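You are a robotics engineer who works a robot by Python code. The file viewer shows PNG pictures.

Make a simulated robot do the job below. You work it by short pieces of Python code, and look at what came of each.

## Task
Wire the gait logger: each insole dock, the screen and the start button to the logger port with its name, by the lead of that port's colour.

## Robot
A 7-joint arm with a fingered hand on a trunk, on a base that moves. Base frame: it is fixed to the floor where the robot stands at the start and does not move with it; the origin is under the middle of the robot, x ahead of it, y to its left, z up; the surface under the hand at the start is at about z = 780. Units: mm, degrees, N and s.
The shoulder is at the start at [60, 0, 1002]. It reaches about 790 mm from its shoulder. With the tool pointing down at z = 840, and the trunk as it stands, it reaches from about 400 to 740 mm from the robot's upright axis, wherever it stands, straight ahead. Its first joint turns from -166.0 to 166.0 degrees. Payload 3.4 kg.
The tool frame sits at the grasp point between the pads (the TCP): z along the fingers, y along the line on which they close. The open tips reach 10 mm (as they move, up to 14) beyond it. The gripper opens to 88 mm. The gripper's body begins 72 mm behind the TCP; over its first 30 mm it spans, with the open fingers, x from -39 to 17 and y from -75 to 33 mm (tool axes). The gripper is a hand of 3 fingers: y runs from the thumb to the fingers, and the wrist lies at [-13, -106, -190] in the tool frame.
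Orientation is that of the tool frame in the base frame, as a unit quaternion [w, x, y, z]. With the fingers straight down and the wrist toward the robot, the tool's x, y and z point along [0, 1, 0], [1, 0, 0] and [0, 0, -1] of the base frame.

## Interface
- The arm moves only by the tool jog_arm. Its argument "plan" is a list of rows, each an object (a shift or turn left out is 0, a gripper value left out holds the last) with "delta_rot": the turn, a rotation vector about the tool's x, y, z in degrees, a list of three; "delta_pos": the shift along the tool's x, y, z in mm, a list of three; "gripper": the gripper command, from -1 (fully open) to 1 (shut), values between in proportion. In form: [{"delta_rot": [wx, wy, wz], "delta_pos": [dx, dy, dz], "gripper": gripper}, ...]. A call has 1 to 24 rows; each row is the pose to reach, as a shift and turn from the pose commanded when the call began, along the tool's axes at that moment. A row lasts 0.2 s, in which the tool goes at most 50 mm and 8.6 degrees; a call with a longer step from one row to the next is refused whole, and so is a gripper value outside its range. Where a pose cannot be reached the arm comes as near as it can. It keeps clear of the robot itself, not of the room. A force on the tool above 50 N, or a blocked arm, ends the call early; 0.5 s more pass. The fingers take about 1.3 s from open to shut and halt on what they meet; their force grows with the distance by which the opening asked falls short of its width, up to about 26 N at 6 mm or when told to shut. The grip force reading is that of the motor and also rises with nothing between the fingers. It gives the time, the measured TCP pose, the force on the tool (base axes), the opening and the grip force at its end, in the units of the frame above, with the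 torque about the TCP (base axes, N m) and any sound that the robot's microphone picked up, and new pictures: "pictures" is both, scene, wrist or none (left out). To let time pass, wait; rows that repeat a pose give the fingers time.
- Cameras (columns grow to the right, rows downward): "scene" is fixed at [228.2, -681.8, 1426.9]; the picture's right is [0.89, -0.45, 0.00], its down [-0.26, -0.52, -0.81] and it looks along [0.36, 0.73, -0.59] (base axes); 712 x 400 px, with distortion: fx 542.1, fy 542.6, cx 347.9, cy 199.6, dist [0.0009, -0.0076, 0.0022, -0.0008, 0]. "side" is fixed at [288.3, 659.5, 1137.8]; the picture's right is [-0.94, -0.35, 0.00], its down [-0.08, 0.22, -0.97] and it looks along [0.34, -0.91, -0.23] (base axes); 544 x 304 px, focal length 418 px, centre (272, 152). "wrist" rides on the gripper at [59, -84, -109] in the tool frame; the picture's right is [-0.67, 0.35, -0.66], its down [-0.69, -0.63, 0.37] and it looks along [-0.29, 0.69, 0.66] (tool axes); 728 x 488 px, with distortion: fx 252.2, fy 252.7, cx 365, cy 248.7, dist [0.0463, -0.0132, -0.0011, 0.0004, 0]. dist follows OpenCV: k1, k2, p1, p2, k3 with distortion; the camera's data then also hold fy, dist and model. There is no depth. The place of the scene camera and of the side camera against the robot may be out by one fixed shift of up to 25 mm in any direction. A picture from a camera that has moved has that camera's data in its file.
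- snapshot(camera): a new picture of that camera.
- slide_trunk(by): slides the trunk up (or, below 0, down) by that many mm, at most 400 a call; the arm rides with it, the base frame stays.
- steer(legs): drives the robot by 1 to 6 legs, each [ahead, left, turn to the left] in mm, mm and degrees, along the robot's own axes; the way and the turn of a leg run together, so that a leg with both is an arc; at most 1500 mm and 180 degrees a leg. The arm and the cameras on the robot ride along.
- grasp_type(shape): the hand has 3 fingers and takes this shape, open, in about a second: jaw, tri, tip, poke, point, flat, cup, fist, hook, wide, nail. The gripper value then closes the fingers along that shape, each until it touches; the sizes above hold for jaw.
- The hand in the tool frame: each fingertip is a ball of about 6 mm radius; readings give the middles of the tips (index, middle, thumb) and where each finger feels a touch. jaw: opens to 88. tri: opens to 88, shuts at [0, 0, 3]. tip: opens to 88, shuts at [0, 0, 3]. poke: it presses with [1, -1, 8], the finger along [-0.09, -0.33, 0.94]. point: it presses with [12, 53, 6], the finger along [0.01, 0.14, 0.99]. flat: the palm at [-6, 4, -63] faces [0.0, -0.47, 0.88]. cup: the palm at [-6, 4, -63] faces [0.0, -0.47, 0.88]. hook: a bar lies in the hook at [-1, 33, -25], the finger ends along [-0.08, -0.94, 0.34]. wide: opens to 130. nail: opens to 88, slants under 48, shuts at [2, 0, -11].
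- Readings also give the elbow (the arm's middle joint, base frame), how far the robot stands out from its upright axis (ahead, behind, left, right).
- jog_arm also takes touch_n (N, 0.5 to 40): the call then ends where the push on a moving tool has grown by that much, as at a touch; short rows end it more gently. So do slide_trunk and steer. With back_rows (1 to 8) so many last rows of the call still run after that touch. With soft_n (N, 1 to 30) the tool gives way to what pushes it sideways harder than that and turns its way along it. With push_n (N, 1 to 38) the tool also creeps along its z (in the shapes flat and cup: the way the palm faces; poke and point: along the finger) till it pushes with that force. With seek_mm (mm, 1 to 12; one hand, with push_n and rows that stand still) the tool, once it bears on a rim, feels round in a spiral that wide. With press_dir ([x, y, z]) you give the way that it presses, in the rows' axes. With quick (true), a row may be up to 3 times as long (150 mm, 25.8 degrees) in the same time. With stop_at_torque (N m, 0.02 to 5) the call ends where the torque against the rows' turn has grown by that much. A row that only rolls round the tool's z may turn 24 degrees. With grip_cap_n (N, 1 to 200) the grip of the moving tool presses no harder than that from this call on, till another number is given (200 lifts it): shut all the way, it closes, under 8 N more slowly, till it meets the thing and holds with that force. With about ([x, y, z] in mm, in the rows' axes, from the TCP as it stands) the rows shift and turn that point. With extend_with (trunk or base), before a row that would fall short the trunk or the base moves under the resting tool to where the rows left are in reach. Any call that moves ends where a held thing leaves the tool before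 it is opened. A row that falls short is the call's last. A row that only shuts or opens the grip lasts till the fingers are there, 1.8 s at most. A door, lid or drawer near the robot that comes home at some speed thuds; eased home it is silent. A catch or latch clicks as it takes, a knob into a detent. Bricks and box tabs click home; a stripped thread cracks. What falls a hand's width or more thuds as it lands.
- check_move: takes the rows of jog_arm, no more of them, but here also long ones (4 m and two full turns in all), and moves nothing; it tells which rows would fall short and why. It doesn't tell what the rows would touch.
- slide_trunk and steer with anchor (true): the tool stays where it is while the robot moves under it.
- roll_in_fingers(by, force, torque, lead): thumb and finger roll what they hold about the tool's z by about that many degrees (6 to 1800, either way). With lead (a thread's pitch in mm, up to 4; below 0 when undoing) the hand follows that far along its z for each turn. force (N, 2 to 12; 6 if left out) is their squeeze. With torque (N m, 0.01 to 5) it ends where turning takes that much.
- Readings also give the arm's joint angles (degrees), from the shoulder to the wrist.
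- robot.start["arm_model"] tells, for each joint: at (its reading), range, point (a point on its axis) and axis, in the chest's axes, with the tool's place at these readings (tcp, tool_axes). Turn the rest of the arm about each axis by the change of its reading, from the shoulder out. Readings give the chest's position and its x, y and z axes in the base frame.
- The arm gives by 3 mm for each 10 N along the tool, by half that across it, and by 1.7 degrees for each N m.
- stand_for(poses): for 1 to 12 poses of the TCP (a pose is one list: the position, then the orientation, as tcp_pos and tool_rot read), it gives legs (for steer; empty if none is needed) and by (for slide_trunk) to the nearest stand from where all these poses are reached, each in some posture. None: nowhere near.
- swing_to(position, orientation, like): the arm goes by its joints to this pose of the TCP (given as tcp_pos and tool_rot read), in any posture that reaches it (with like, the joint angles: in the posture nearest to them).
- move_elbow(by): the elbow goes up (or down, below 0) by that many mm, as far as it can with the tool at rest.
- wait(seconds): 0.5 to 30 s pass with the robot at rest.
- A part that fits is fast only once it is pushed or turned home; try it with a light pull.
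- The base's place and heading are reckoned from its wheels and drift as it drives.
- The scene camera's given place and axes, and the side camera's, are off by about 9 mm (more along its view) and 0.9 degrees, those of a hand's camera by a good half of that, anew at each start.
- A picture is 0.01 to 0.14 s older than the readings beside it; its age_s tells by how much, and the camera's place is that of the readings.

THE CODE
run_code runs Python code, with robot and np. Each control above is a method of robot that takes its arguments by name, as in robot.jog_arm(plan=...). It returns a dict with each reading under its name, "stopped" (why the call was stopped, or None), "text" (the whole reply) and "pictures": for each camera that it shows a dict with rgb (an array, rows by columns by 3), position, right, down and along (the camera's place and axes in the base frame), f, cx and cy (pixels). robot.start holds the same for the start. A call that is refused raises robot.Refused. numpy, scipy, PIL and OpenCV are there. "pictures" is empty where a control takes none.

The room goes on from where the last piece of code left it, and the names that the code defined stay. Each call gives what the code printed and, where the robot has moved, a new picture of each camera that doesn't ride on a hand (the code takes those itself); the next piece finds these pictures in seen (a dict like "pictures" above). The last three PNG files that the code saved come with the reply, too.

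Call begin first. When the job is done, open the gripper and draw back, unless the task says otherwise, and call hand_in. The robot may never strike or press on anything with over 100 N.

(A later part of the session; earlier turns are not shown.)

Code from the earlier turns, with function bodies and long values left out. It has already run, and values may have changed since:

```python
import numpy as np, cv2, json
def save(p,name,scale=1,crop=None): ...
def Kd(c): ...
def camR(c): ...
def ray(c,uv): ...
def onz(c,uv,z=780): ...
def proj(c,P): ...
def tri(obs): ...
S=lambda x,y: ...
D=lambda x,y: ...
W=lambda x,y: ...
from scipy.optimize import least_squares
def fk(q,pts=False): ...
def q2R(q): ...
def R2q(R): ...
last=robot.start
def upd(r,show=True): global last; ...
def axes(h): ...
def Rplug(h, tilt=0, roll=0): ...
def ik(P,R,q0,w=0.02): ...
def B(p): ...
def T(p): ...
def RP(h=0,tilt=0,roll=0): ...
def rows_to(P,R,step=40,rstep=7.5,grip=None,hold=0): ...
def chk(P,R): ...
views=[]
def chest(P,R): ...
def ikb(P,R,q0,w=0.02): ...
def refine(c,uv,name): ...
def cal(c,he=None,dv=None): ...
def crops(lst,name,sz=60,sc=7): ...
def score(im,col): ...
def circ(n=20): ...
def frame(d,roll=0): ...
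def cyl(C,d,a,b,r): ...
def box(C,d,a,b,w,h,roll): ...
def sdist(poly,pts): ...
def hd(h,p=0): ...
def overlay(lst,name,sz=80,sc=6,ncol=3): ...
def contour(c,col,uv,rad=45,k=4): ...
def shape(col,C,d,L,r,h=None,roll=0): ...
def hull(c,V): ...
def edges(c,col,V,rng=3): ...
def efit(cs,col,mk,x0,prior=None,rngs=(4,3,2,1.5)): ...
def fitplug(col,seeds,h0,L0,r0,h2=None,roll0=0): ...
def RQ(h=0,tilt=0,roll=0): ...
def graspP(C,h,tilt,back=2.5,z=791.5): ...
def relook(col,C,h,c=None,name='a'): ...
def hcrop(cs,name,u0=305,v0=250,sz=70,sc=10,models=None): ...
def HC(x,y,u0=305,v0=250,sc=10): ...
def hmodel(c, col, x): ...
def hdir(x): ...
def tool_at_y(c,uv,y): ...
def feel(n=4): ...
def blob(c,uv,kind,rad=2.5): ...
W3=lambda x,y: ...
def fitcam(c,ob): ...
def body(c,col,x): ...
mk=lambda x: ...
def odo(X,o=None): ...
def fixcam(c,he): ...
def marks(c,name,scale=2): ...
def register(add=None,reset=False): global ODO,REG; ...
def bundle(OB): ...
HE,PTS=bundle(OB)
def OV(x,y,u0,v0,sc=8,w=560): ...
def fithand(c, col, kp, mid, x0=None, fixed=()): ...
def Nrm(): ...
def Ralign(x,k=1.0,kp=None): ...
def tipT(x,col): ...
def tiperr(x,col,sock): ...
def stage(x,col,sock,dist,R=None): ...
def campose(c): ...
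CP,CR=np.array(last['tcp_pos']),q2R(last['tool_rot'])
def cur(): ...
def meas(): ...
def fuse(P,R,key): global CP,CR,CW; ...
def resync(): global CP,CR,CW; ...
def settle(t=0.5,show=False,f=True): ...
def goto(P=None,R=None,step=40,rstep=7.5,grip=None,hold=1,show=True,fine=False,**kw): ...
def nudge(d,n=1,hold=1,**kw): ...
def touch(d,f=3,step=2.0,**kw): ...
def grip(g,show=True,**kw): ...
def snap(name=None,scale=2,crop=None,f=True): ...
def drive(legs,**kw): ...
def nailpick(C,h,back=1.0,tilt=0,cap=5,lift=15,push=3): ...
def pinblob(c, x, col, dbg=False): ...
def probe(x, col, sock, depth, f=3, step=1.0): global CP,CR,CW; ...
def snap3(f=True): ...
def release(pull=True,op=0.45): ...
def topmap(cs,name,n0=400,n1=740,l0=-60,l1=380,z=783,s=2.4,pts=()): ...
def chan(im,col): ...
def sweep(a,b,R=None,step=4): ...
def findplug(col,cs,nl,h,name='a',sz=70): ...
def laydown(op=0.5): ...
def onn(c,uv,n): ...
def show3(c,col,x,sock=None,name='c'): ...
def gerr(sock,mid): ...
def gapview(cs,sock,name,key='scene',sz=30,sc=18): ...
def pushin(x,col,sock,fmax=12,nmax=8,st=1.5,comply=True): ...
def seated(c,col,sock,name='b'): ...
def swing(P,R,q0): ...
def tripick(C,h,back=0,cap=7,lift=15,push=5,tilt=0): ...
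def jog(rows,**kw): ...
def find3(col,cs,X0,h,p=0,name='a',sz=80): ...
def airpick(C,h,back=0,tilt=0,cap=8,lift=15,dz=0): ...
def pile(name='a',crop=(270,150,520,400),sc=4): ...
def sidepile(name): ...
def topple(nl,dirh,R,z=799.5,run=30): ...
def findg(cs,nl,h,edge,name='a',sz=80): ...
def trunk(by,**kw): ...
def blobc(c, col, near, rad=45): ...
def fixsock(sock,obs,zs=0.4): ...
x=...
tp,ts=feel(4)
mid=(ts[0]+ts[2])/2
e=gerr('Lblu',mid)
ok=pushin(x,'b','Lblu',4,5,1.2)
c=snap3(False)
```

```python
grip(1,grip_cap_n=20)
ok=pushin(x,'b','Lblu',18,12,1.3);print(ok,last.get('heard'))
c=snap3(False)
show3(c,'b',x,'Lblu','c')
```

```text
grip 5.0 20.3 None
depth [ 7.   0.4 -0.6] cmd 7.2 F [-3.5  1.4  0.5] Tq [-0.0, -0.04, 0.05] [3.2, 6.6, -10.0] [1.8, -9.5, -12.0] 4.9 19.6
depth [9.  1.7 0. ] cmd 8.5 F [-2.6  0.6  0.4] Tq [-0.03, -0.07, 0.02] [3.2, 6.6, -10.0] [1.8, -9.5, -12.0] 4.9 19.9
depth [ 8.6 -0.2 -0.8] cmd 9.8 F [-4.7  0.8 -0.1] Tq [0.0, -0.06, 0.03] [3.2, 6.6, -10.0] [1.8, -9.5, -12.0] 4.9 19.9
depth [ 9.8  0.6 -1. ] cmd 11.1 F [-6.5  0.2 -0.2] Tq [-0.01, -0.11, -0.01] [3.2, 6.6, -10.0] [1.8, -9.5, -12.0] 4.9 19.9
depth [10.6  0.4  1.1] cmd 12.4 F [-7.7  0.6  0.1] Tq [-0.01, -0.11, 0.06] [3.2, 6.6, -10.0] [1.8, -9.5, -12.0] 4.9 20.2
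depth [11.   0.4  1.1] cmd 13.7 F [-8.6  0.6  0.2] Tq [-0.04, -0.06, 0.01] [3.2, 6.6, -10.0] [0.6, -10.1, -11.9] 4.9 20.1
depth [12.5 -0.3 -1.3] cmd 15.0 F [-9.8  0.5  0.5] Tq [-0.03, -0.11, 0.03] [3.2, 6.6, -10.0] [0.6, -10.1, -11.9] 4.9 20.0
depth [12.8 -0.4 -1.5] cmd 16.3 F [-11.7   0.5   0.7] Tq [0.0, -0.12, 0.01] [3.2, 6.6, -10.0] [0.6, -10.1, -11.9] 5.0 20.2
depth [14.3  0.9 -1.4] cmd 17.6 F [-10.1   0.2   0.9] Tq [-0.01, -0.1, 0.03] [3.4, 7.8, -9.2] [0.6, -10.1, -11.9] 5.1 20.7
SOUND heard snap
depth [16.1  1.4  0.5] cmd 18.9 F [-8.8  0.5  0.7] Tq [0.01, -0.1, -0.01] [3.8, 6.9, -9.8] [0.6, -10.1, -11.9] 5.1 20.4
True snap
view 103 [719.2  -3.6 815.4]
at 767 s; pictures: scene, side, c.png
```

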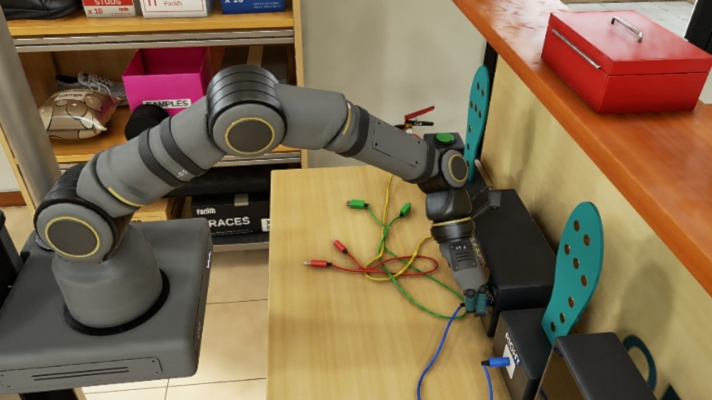

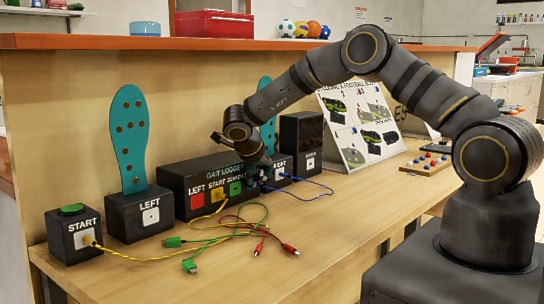

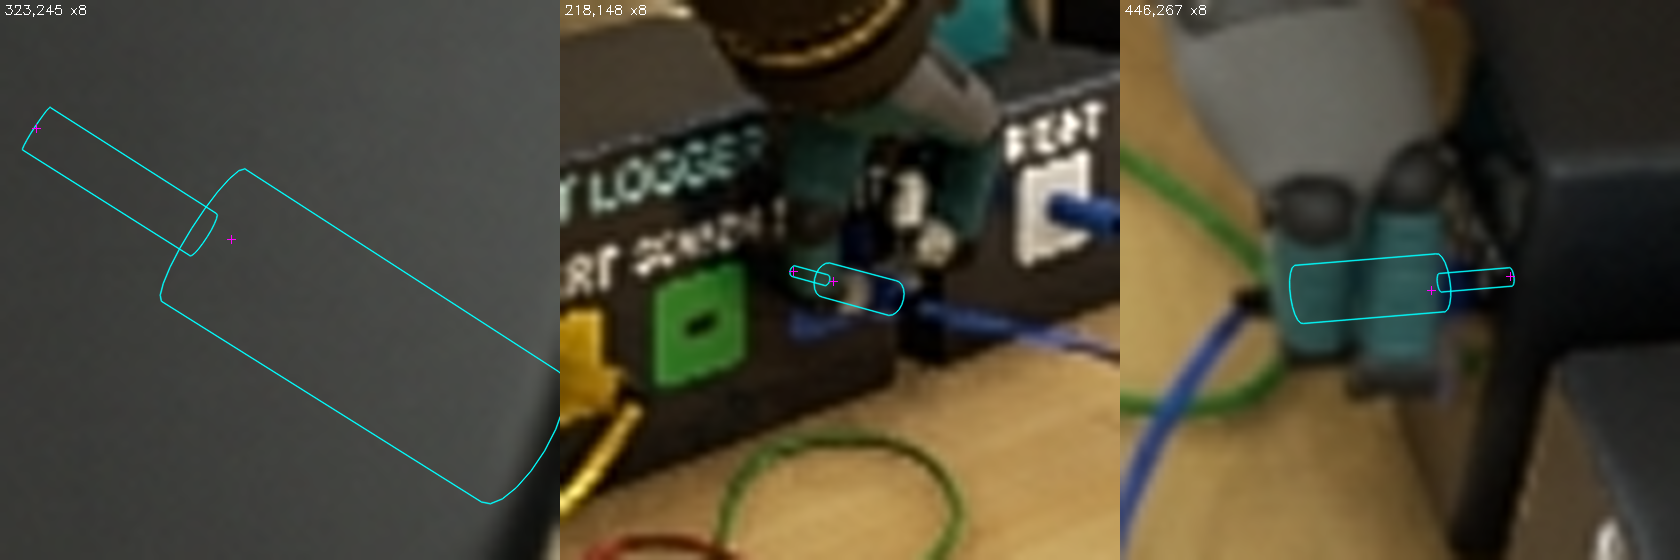

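```python
pushin(x,'b','Lblu',12,1,1.0)
release()
goto(B([620,0,890]),RQ(20,12),step=25)
c=snap3();seated(c,'b','Lblu','b')
goto(B([580,60,900]),RQ(45,0),step=25)
c1=snap()
goto(B([560,130,900]),RQ(60,-10),step=25)
c2=snap('a',2)
topmap([cal(c1),cal(c2)],'c',440,745,-20,380,783,2.1)
```

```text
depth [16.5  1.3  0.5] cmd 19.9 F [-12.    0.6   1.5] Tq [-0.01, -0.14, 0.01] [3.8, 6.9, -9.8] [0.6, -10.1, -11.9] 5.1 20.3
ease F [-8.9 -0.4  1.9] [718.7  -3.4 815.2]
ease F [-5.8 -0.3  0.6] [718.2  -4.3 815.3]
ease F [-2.   0.2  0.3] [718.8  -3.7 814.5]
ease F [1.5 1.5 0.2] [718.3  -3.7 814.6]
ease F [4.4 2.9 0.2] [715.   -4.5 815.6]
grip 24.6 0.1 None
None [-0.5  0.4 -0.1]
at [620.8   0.5 890.3] err 1.0 F [ 0.4 -0.1  0.1] w 24.7 q [16.5, 15.3, 23.5, 116.1, 119.9, -46.1, -58.1]
view 104 [620.7   0.5 890.4]
at [580.   60.6 900. ] err 0.6 F [0.1 0.  0. ] w 24.7 q [14.8, 6.7, 29.9, 123.6, 125.1, -44.4, -81.3]
view 105 [580.1  60.7 900.2]
at [559.3 130.5 899.7] err 1.0 F [-0.1 -0.3 -0. ] w 24.7 q [7.2, 9.1, 36.1, 121.7, 124.0, -52.5, -88.7]
view 106 [558.5 130.7 900.2]
at 785 s; pictures: scene, side, b.png, a.png, c.png
```

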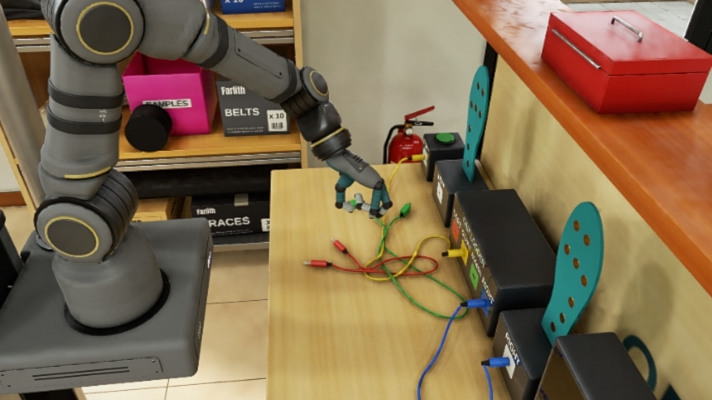

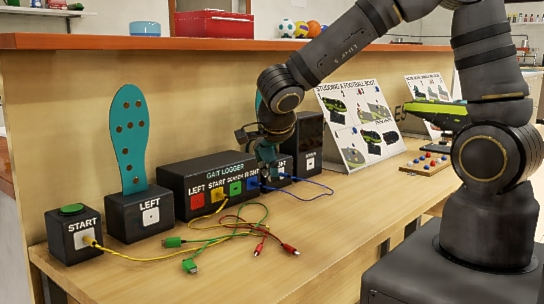

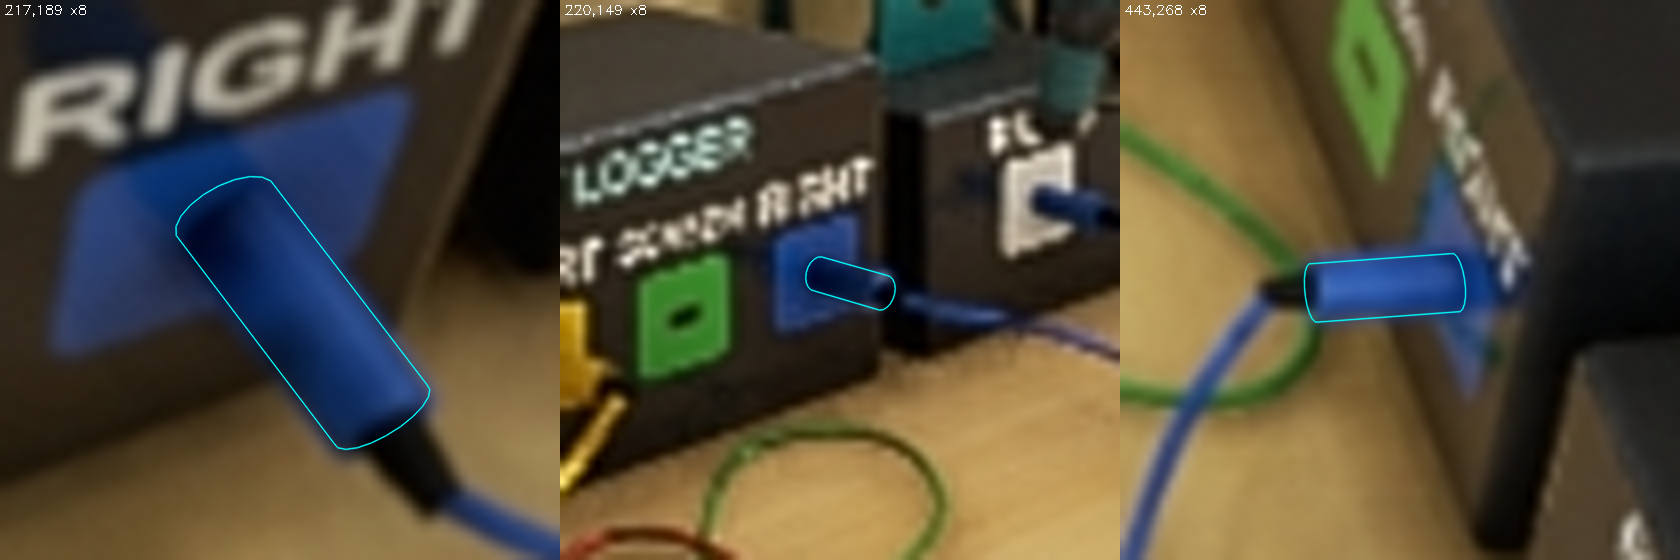

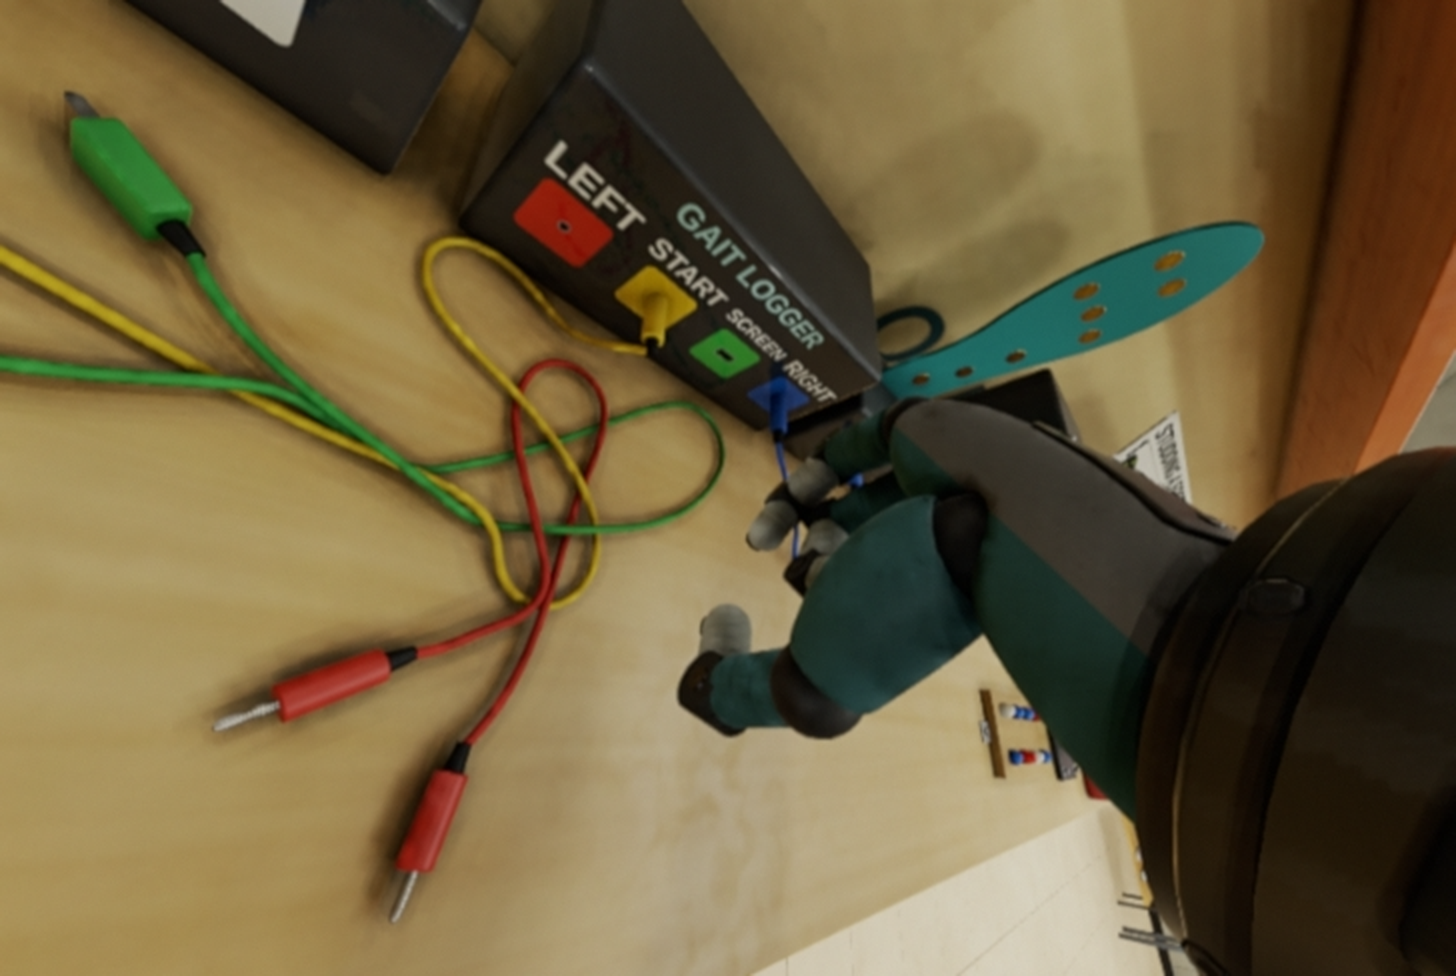

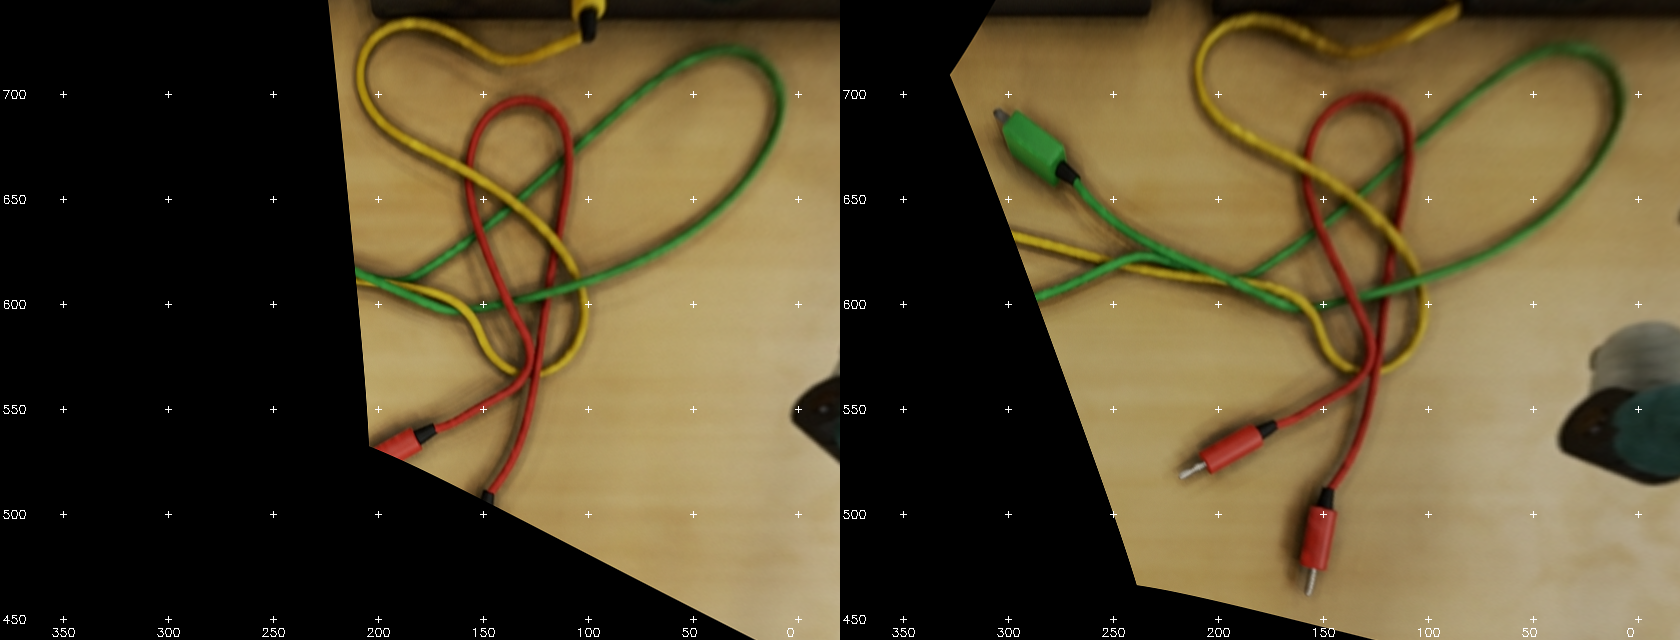

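```python
goto(B([560,60,920]),RQ(60,0),step=30)
drive([[0,180,0]])
swing(B([580,235,915]),RQ(75,0),[0,0,0,125,0,25,0])
goto(B([600,200,880]),RQ(60,5),step=25)
c1=snap();marks(c1,'a')
goto(B([620,280,870]),RQ(80,5),step=25)
c2=snap();marks(c2,'b')
```

```text
at [560.4  60.6 920.4] err 0.9 F [ 0.4 -0.2  0.3] w 24.7 q [17.2, -4.9, 27.3, 130.7, 137.1, -31.5, -106.4]
None [194.4, 171.7, -20.2] [ 121.1  229.6 1005.3] [487.0, 277.0, 278.0, 269.0]
like [  1.   -1.7   4.6 129.3 -34.1  20.2  47.9] 0.0
None [9.9, -2.0, 13.4, 129.6, -33.5, 20.0, 47.4]
at [599.5 199.5 879.9] err 0.8 F [ 0.1 -0.1  0. ] w 24.7 q [9.9, 6.7, 9.6, 127.7, -55.3, 18.4, 80.6]
view 107 [599.3 199.2 879.9]
{'L1': [515.0, 55.0], 'LEFT': [451.0, 275.0], 'Lblu': [898.0, 474.0], 'Lgrn': [842.0, 450.0], 'Lred': [695.0, 384.0], 'Lyel': [776.0, 420.0], 'R1': [1042.0, 422.0], 'R2': [1090.0, 405.0], 'R3': [1148.0, 381.0], 'R4': [1223.0, 306.0], 'R5': [1235.0, 324.0], 'R6': [1236.0, 345.0], 'R8': [1328.0, 280.0], 'RIGHT': [979.0, 509.0], 'SCREEN': [1060.0, 544.0]}
at [620.8 280.2 870.2] err 0.8 F [-0.3 -0.1  0. ] w 24.7 q [9.8, 12.6, 17.2, 122.7, -48.8, 12.6, 63.0]
view 108 [620.7 279.9 870.2]
{'L1': [814.0, 274.0], 'L2': [844.0, 201.0], 'L3': [904.0, 109.0], 'L6': [1113.0, 54.0], 'LEFT': [712.0, 412.0], 'Lblu': [1047.0, 660.0], 'Lgrn': [994.0, 621.0], 'Lred': [871.0, 530.0], 'Lyel': [936.0, 578.0], 'R1': [1219.0, 646.0], 'R2': [1282.0, 642.0], 'R3': [1359.0, 634.0], 'RIGHT': [1131.0, 722.0], 'START': [450.0, 216.0], 'SCREEN': [1223.0, 789.0]}
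at 797 s; pictures: scene, side, a.png, b.png
```

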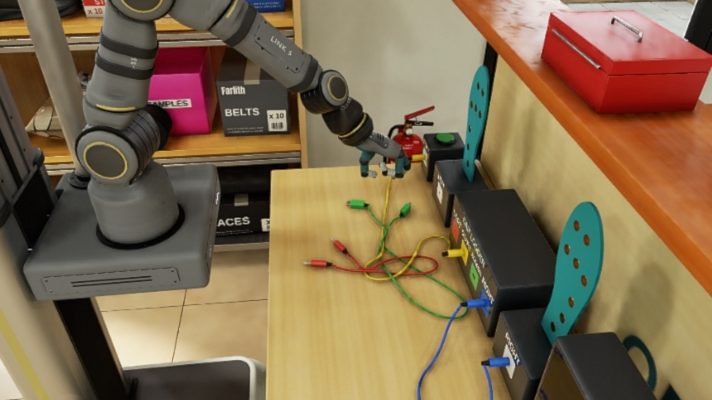

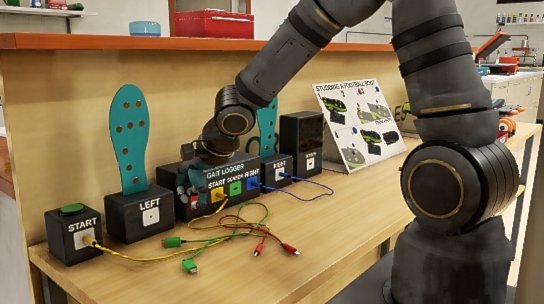

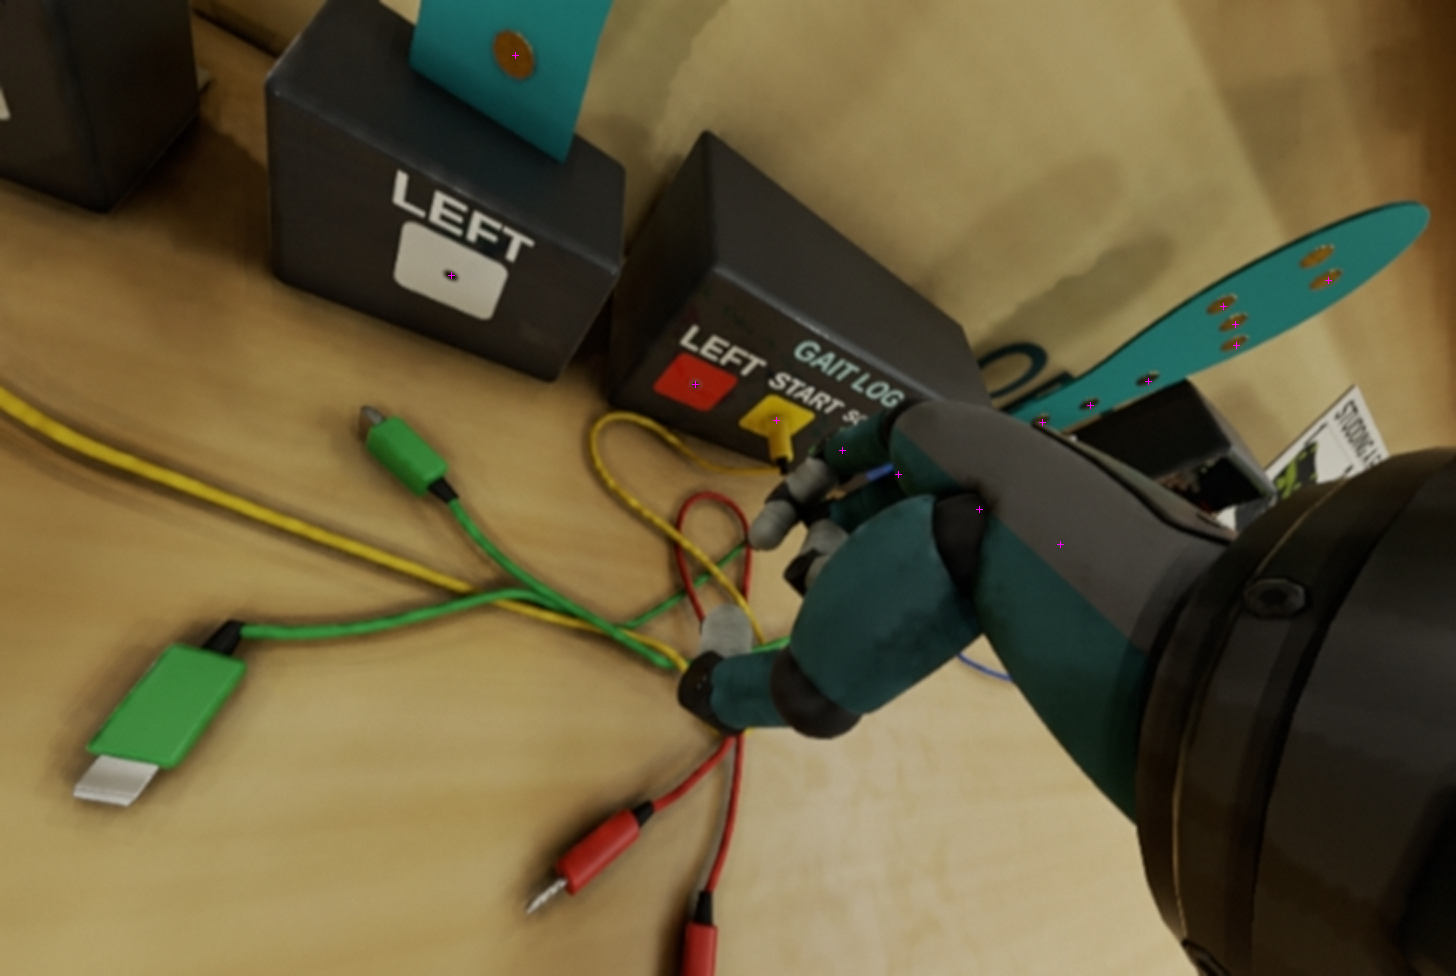

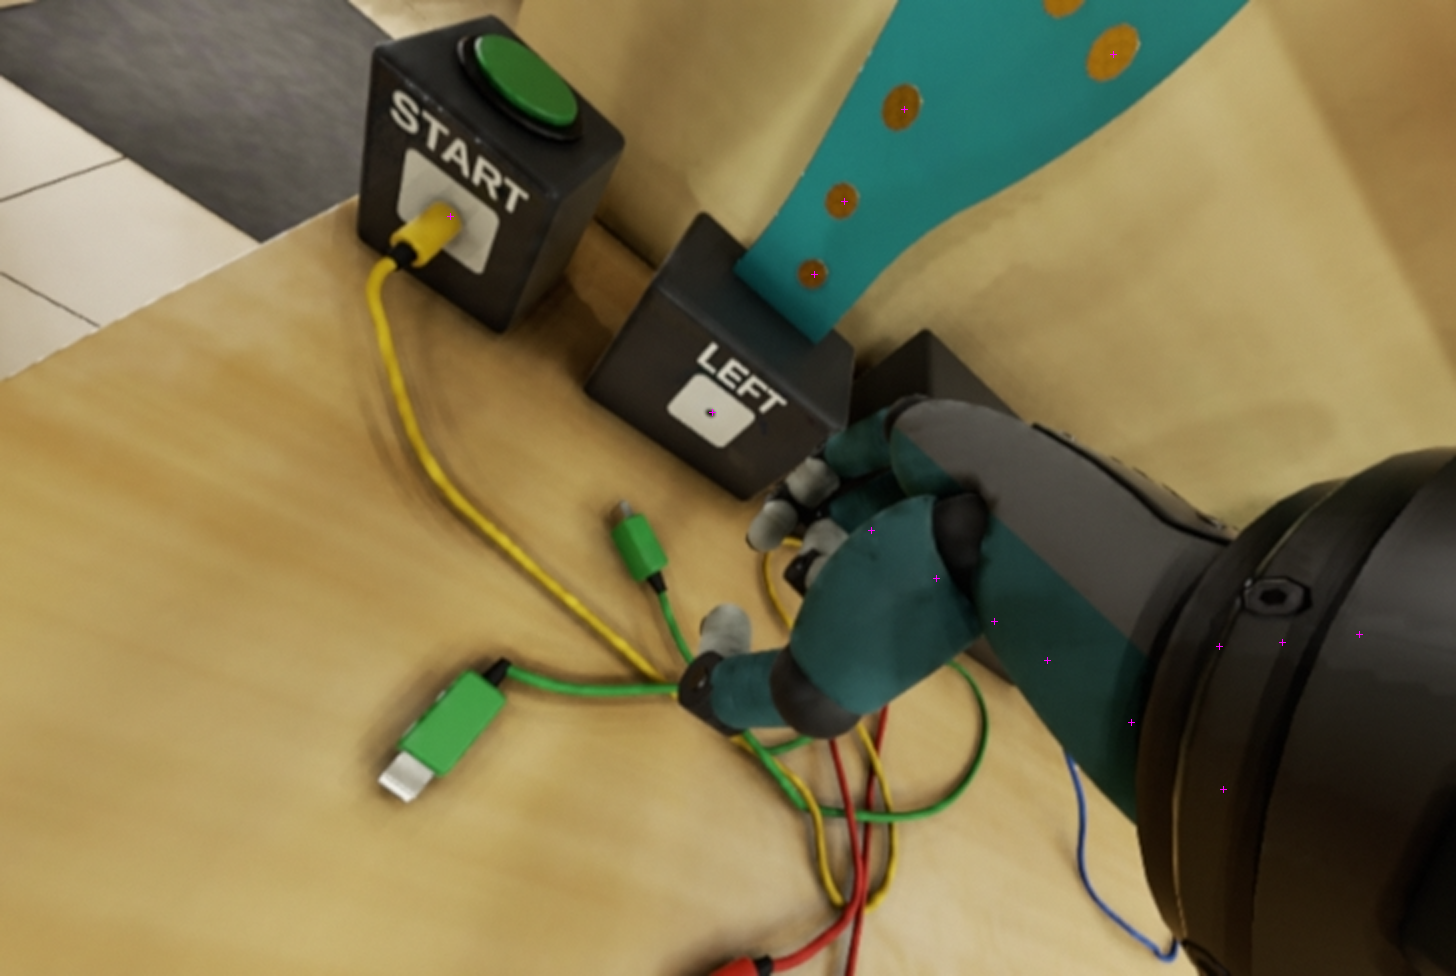

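```python
register((107,dict(L1=(515,55),LEFT=(451,275),Lred=(695,384))),True);register((108,dict(L1=(812,273),L2=(842,200),L3=(901,106),LEFT=(710,412))))
save(views[108],'a',10,(180,320,270,410));save(views[107],'b',10,(30,305,130,410))
save(views[98],'c',14,(85,195,150,240))
```

```text
ODO [2.24, 2.56, -0.08] res [-0.1, 0.1, 0.1, -0.0, -0.1, 0.0]
ODO [2.69, 2.93, 0.17] res [-1.0, -0.3, -0.5, 0.0, -0.4, -0.2, 0.4, 0.3, 0.3, 0.1, 0.8, 0.7, 0.7, -0.2]
at 797 s; pictures: a.png, b.png, c.png
```

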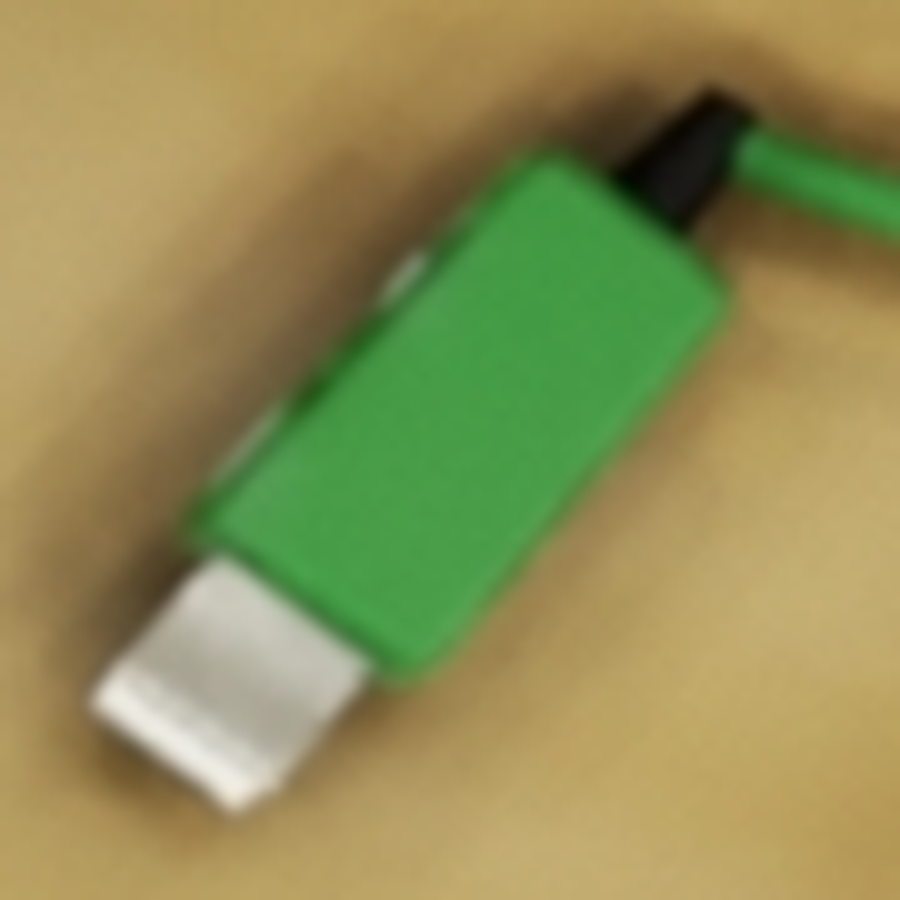

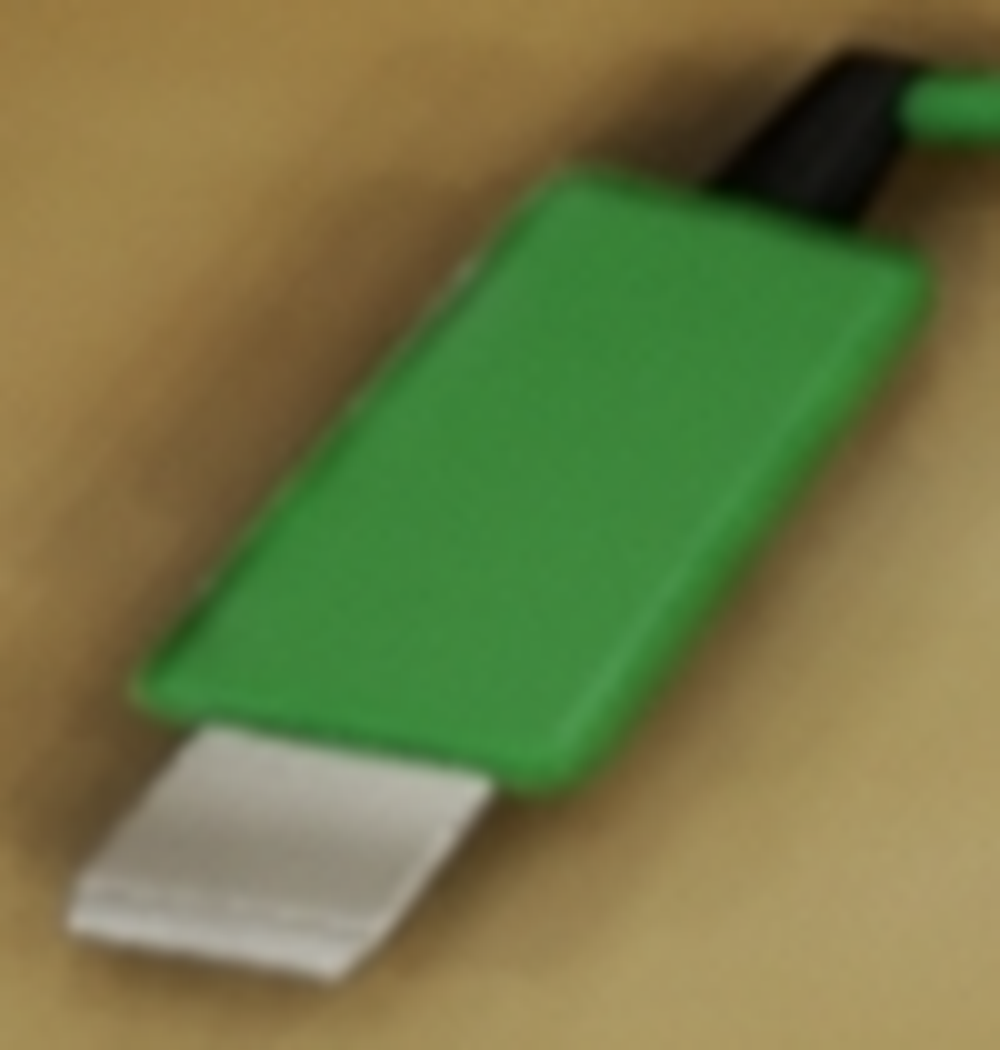

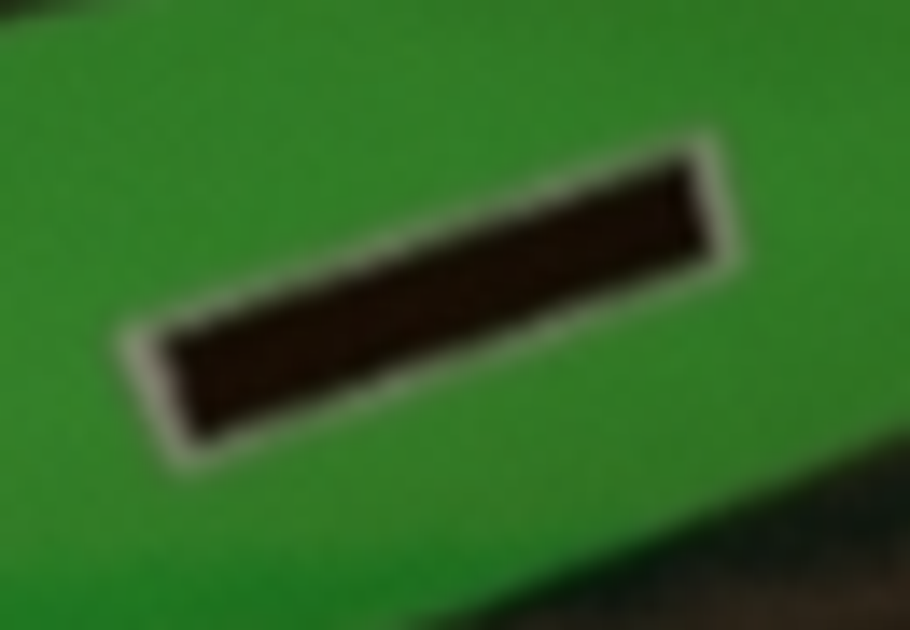

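```python
print(blobc(views[107],'g',B([672,285,789])),blobc(views[108],'g',B([672,285,789])))
goto(B([655,262,835]),RQ(55,5),step=25,grip=0.5);c3=snap()
C,h=findg([views[107],views[108],c3],T(B([673,283,0]))[:2],52,True,'a')
```

```text
(array([670.5, 287. , 789. ]), np.float64(52.39889980192681)) (array([668.7, 287.3, 789. ]), np.float64(-130.70381173983034))
at [655.2 262.6 834.9] err 0.6 F [-0.1  0.1 -0.3] w 22.8 q [-7.8, 24.6, 2.7, 112.8, -64.3, 25.7, 102.4]
view 109 [655.2 263.  835.1]
plug [669.4 286.6 788.8] 51.5 0.51
at 799 s; pictures: scene, side, a.png
```

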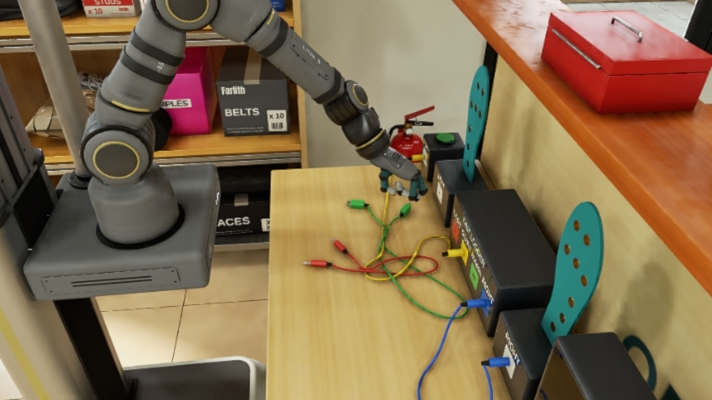

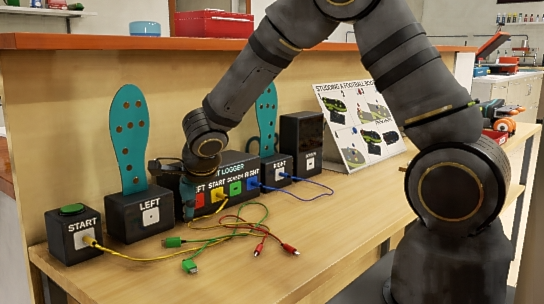

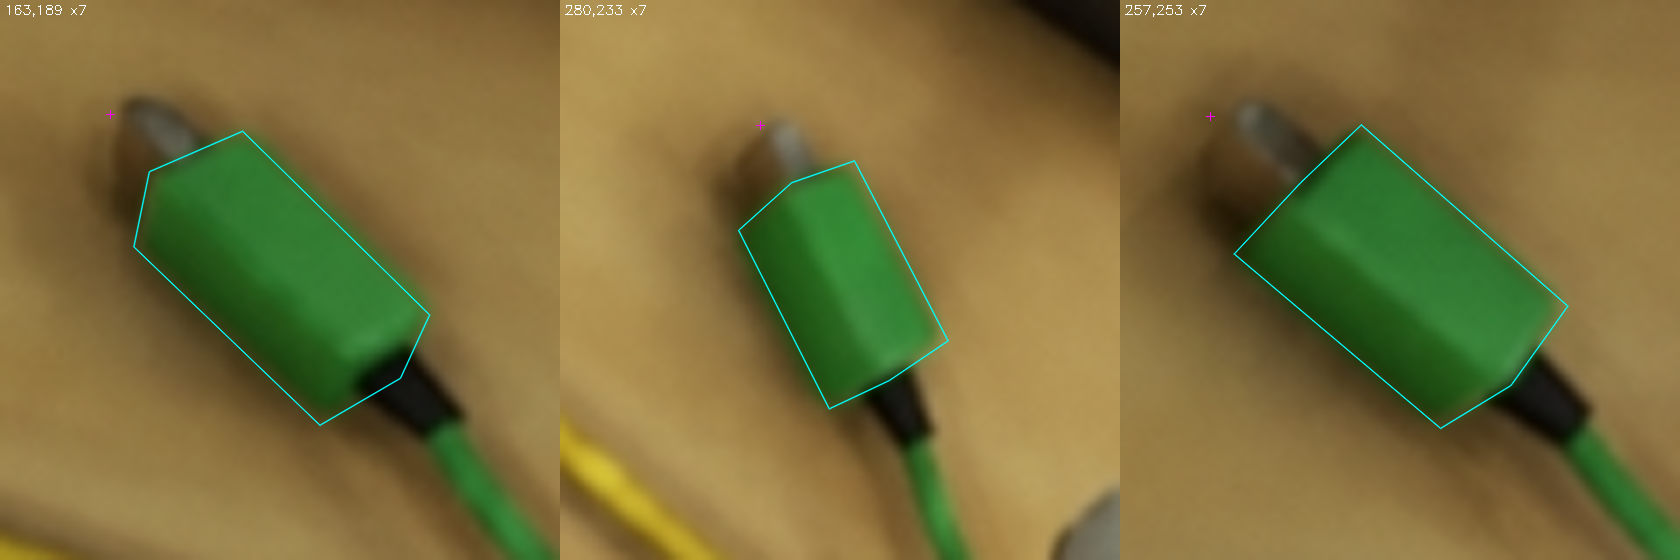

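```python
airpick(C,h,back=0,tilt=0,cap=8,lift=25,dz=0.5)
grip(1,grip_cap_n=10)
goto(B([610,275,815]),RQ(80,0),step=15,touch_n=2)
goto(B([548,268,810]),RQ(115,0),step=15,touch_n=2)
goto(B([540,268,789]),RQ(115,0),step=10,touch_n=2)
c=snap('a',2);feel(2)
```

```text
at [668.3 285.2 803. ] err 0.3 F [0.  0.4 0.2] w 22.8 q [-12.6, 34.8, 3.3, 102.9, -62.5, 35.3, 104.7]
at [668.1 284.9 778.2] err 0.2 F [ 0.2 -0.2  0.8] w 22.2 q [-12.9, 38.2, 2.9, 103.1, -67.1, 33.7, 110.1]
[None, [-9.3, 6.6, -19.0], None]
[[3.4, 8.6, -9.8], [-8.1, -3.2, -43.6], [2.3, -11.9, -11.7]] [[1.2, 5.0, -8.2], None, [2.2, -7.0, -9.9]] 6.9
at [667.9 285.  803.2] err 0.2 F [ 0.1  0.  -0.1] w 6.9 q [-11.6, 34.6, 4.5, 103.3, -63.4, 35.7, 105.3]
[[3.4, 8.6, -9.8], [-7.3, -3.3, -48.6], [2.3, -11.9, -11.7]] [[1.3, 4.6, -8.8], None, [1.6, -6.7, -10.3]]
grip 6.9 9.8 None
at [610.  274.7 815.5] err 0.5 F [-0.2  0.3 -0.2] w 7.0 q [-10.6, 19.3, -1.6, 125.6, -91.9, 11.7, 108.1]
at [547.9 268.3 809.9] err 0.4 F [ 0.1 -0.2 -0.2] w 7.0 q [61.8, 23.7, 60.0, 137.7, -165.0, 2.2, 130.2]
at [540.  268.4 788.7] err 0.5 F [-0.2 -0.2  0.2] w 7.0 q [60.8, 29.5, 58.0, 139.2, -156.5, 7.7, 117.7]
view 110 [539.8 268.6 788.6]
tips [[4.3, 8.0, -9.1], [-8.3, -2.0, -48.9], [4.3, -11.2, -11.6]] touch [[4.2, 4.6, -9.1], [nan, nan, nan], [2.8, -7.4, -9.7]] w 7.0 gf 10.2
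at 818 s; pictures: scene, side, a.png
```

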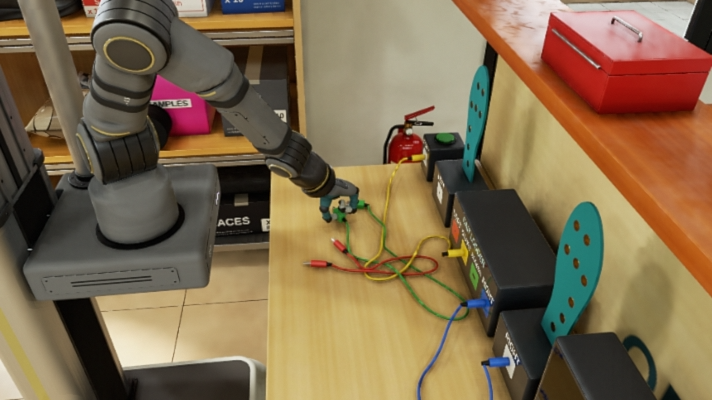

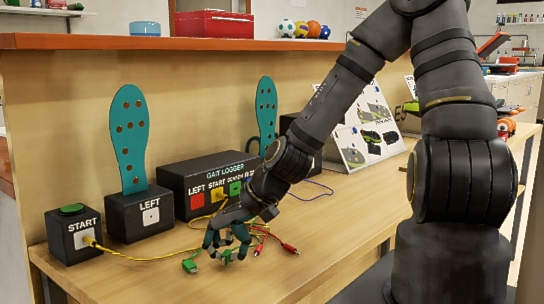

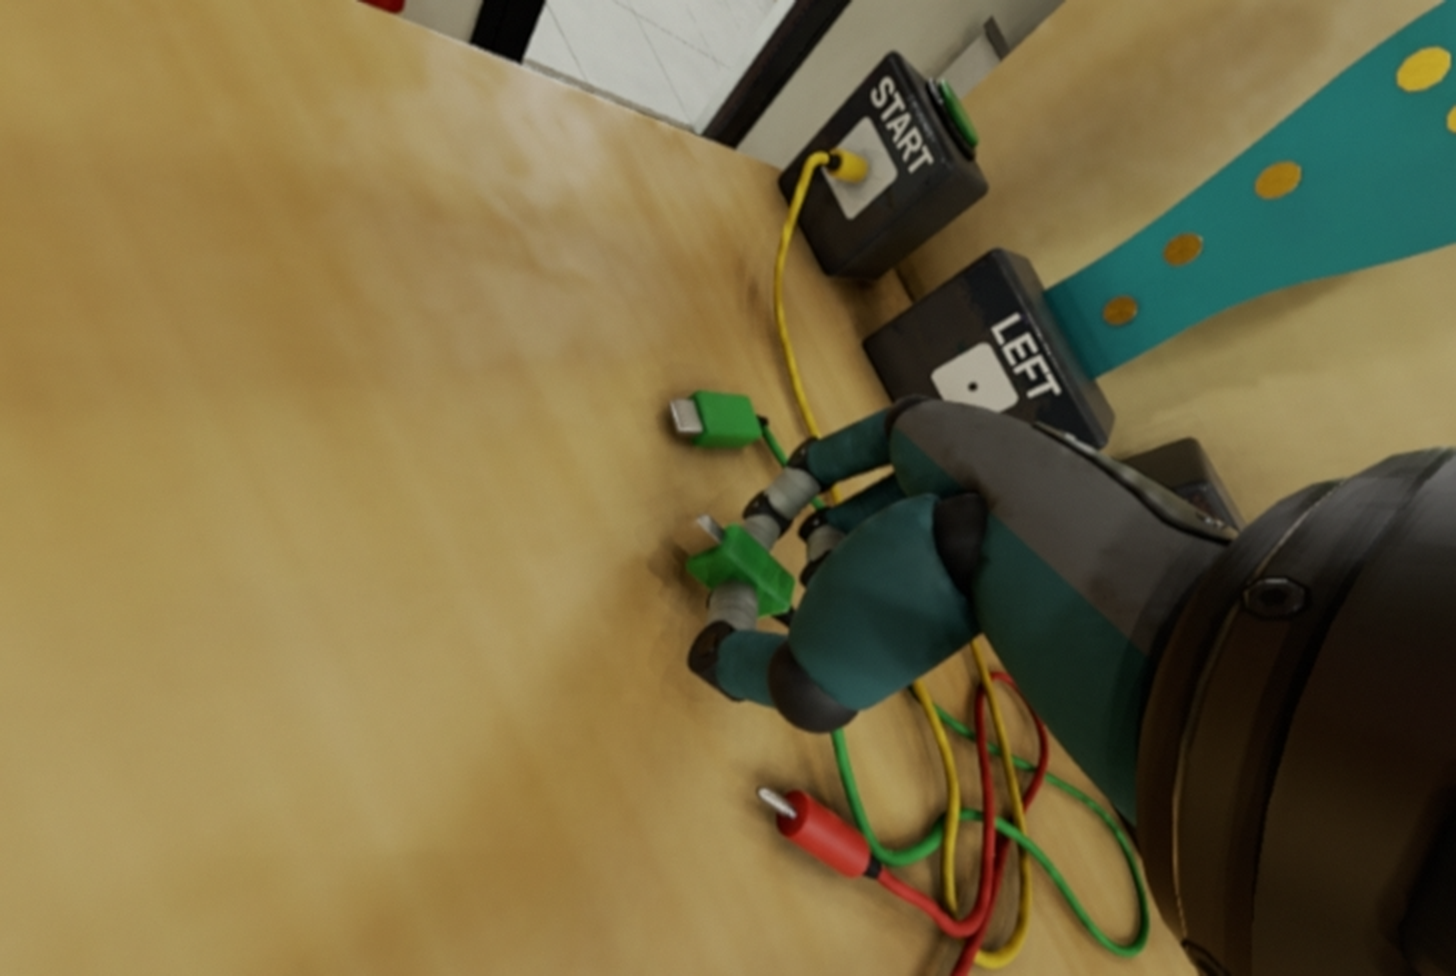

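```python
nudge([-8,14,0],3,1,touch_n=2)
laydown(0.45)
goto(cur()[0]+[0,0,90],step=30)
swing(B([545,260,905]),RQ(75,0),[0,0,0,135,0,15,0])
goto(B([530,255,850]),RQ(70,0),step=25);c1=snap('b',2)
print(blobc(c1,'g',B([532,282,789]),25))
```

```text
touch [530.5 282.3 778.4] F [ 0.4 -0.4  0.3] stop stopped in row 14: the force on the tool changed by as much 
grip 23.9 0.1 None
at [532.8 281.6 899.3] err 1.6 F [-0.  -0.2 -0. ] w 23.9 q [127.8, 10.5, 128.6, 137.9, -153.6, -16.5, 131.1]
like [ 11.   -7.9  20.3 137.4 -38.4  20.   58.3] 0.0
None [12.5, -7.9, 21.5, 137.3, -37.8, 19.9, 57.6]
at [530.1 255.1 850.8] err 0.8 F [-0.2 -0.  -0.1] w 23.9 q [19.2, -0.8, 30.2, 142.8, -74.4, 18.4, 100.0]
view 111 [530.4 255.5 851.4]
(array([530.1, 284.2, 789. ]), np.float64(119.6154260768782))
at 835 s; pictures: scene, side, b.png
```

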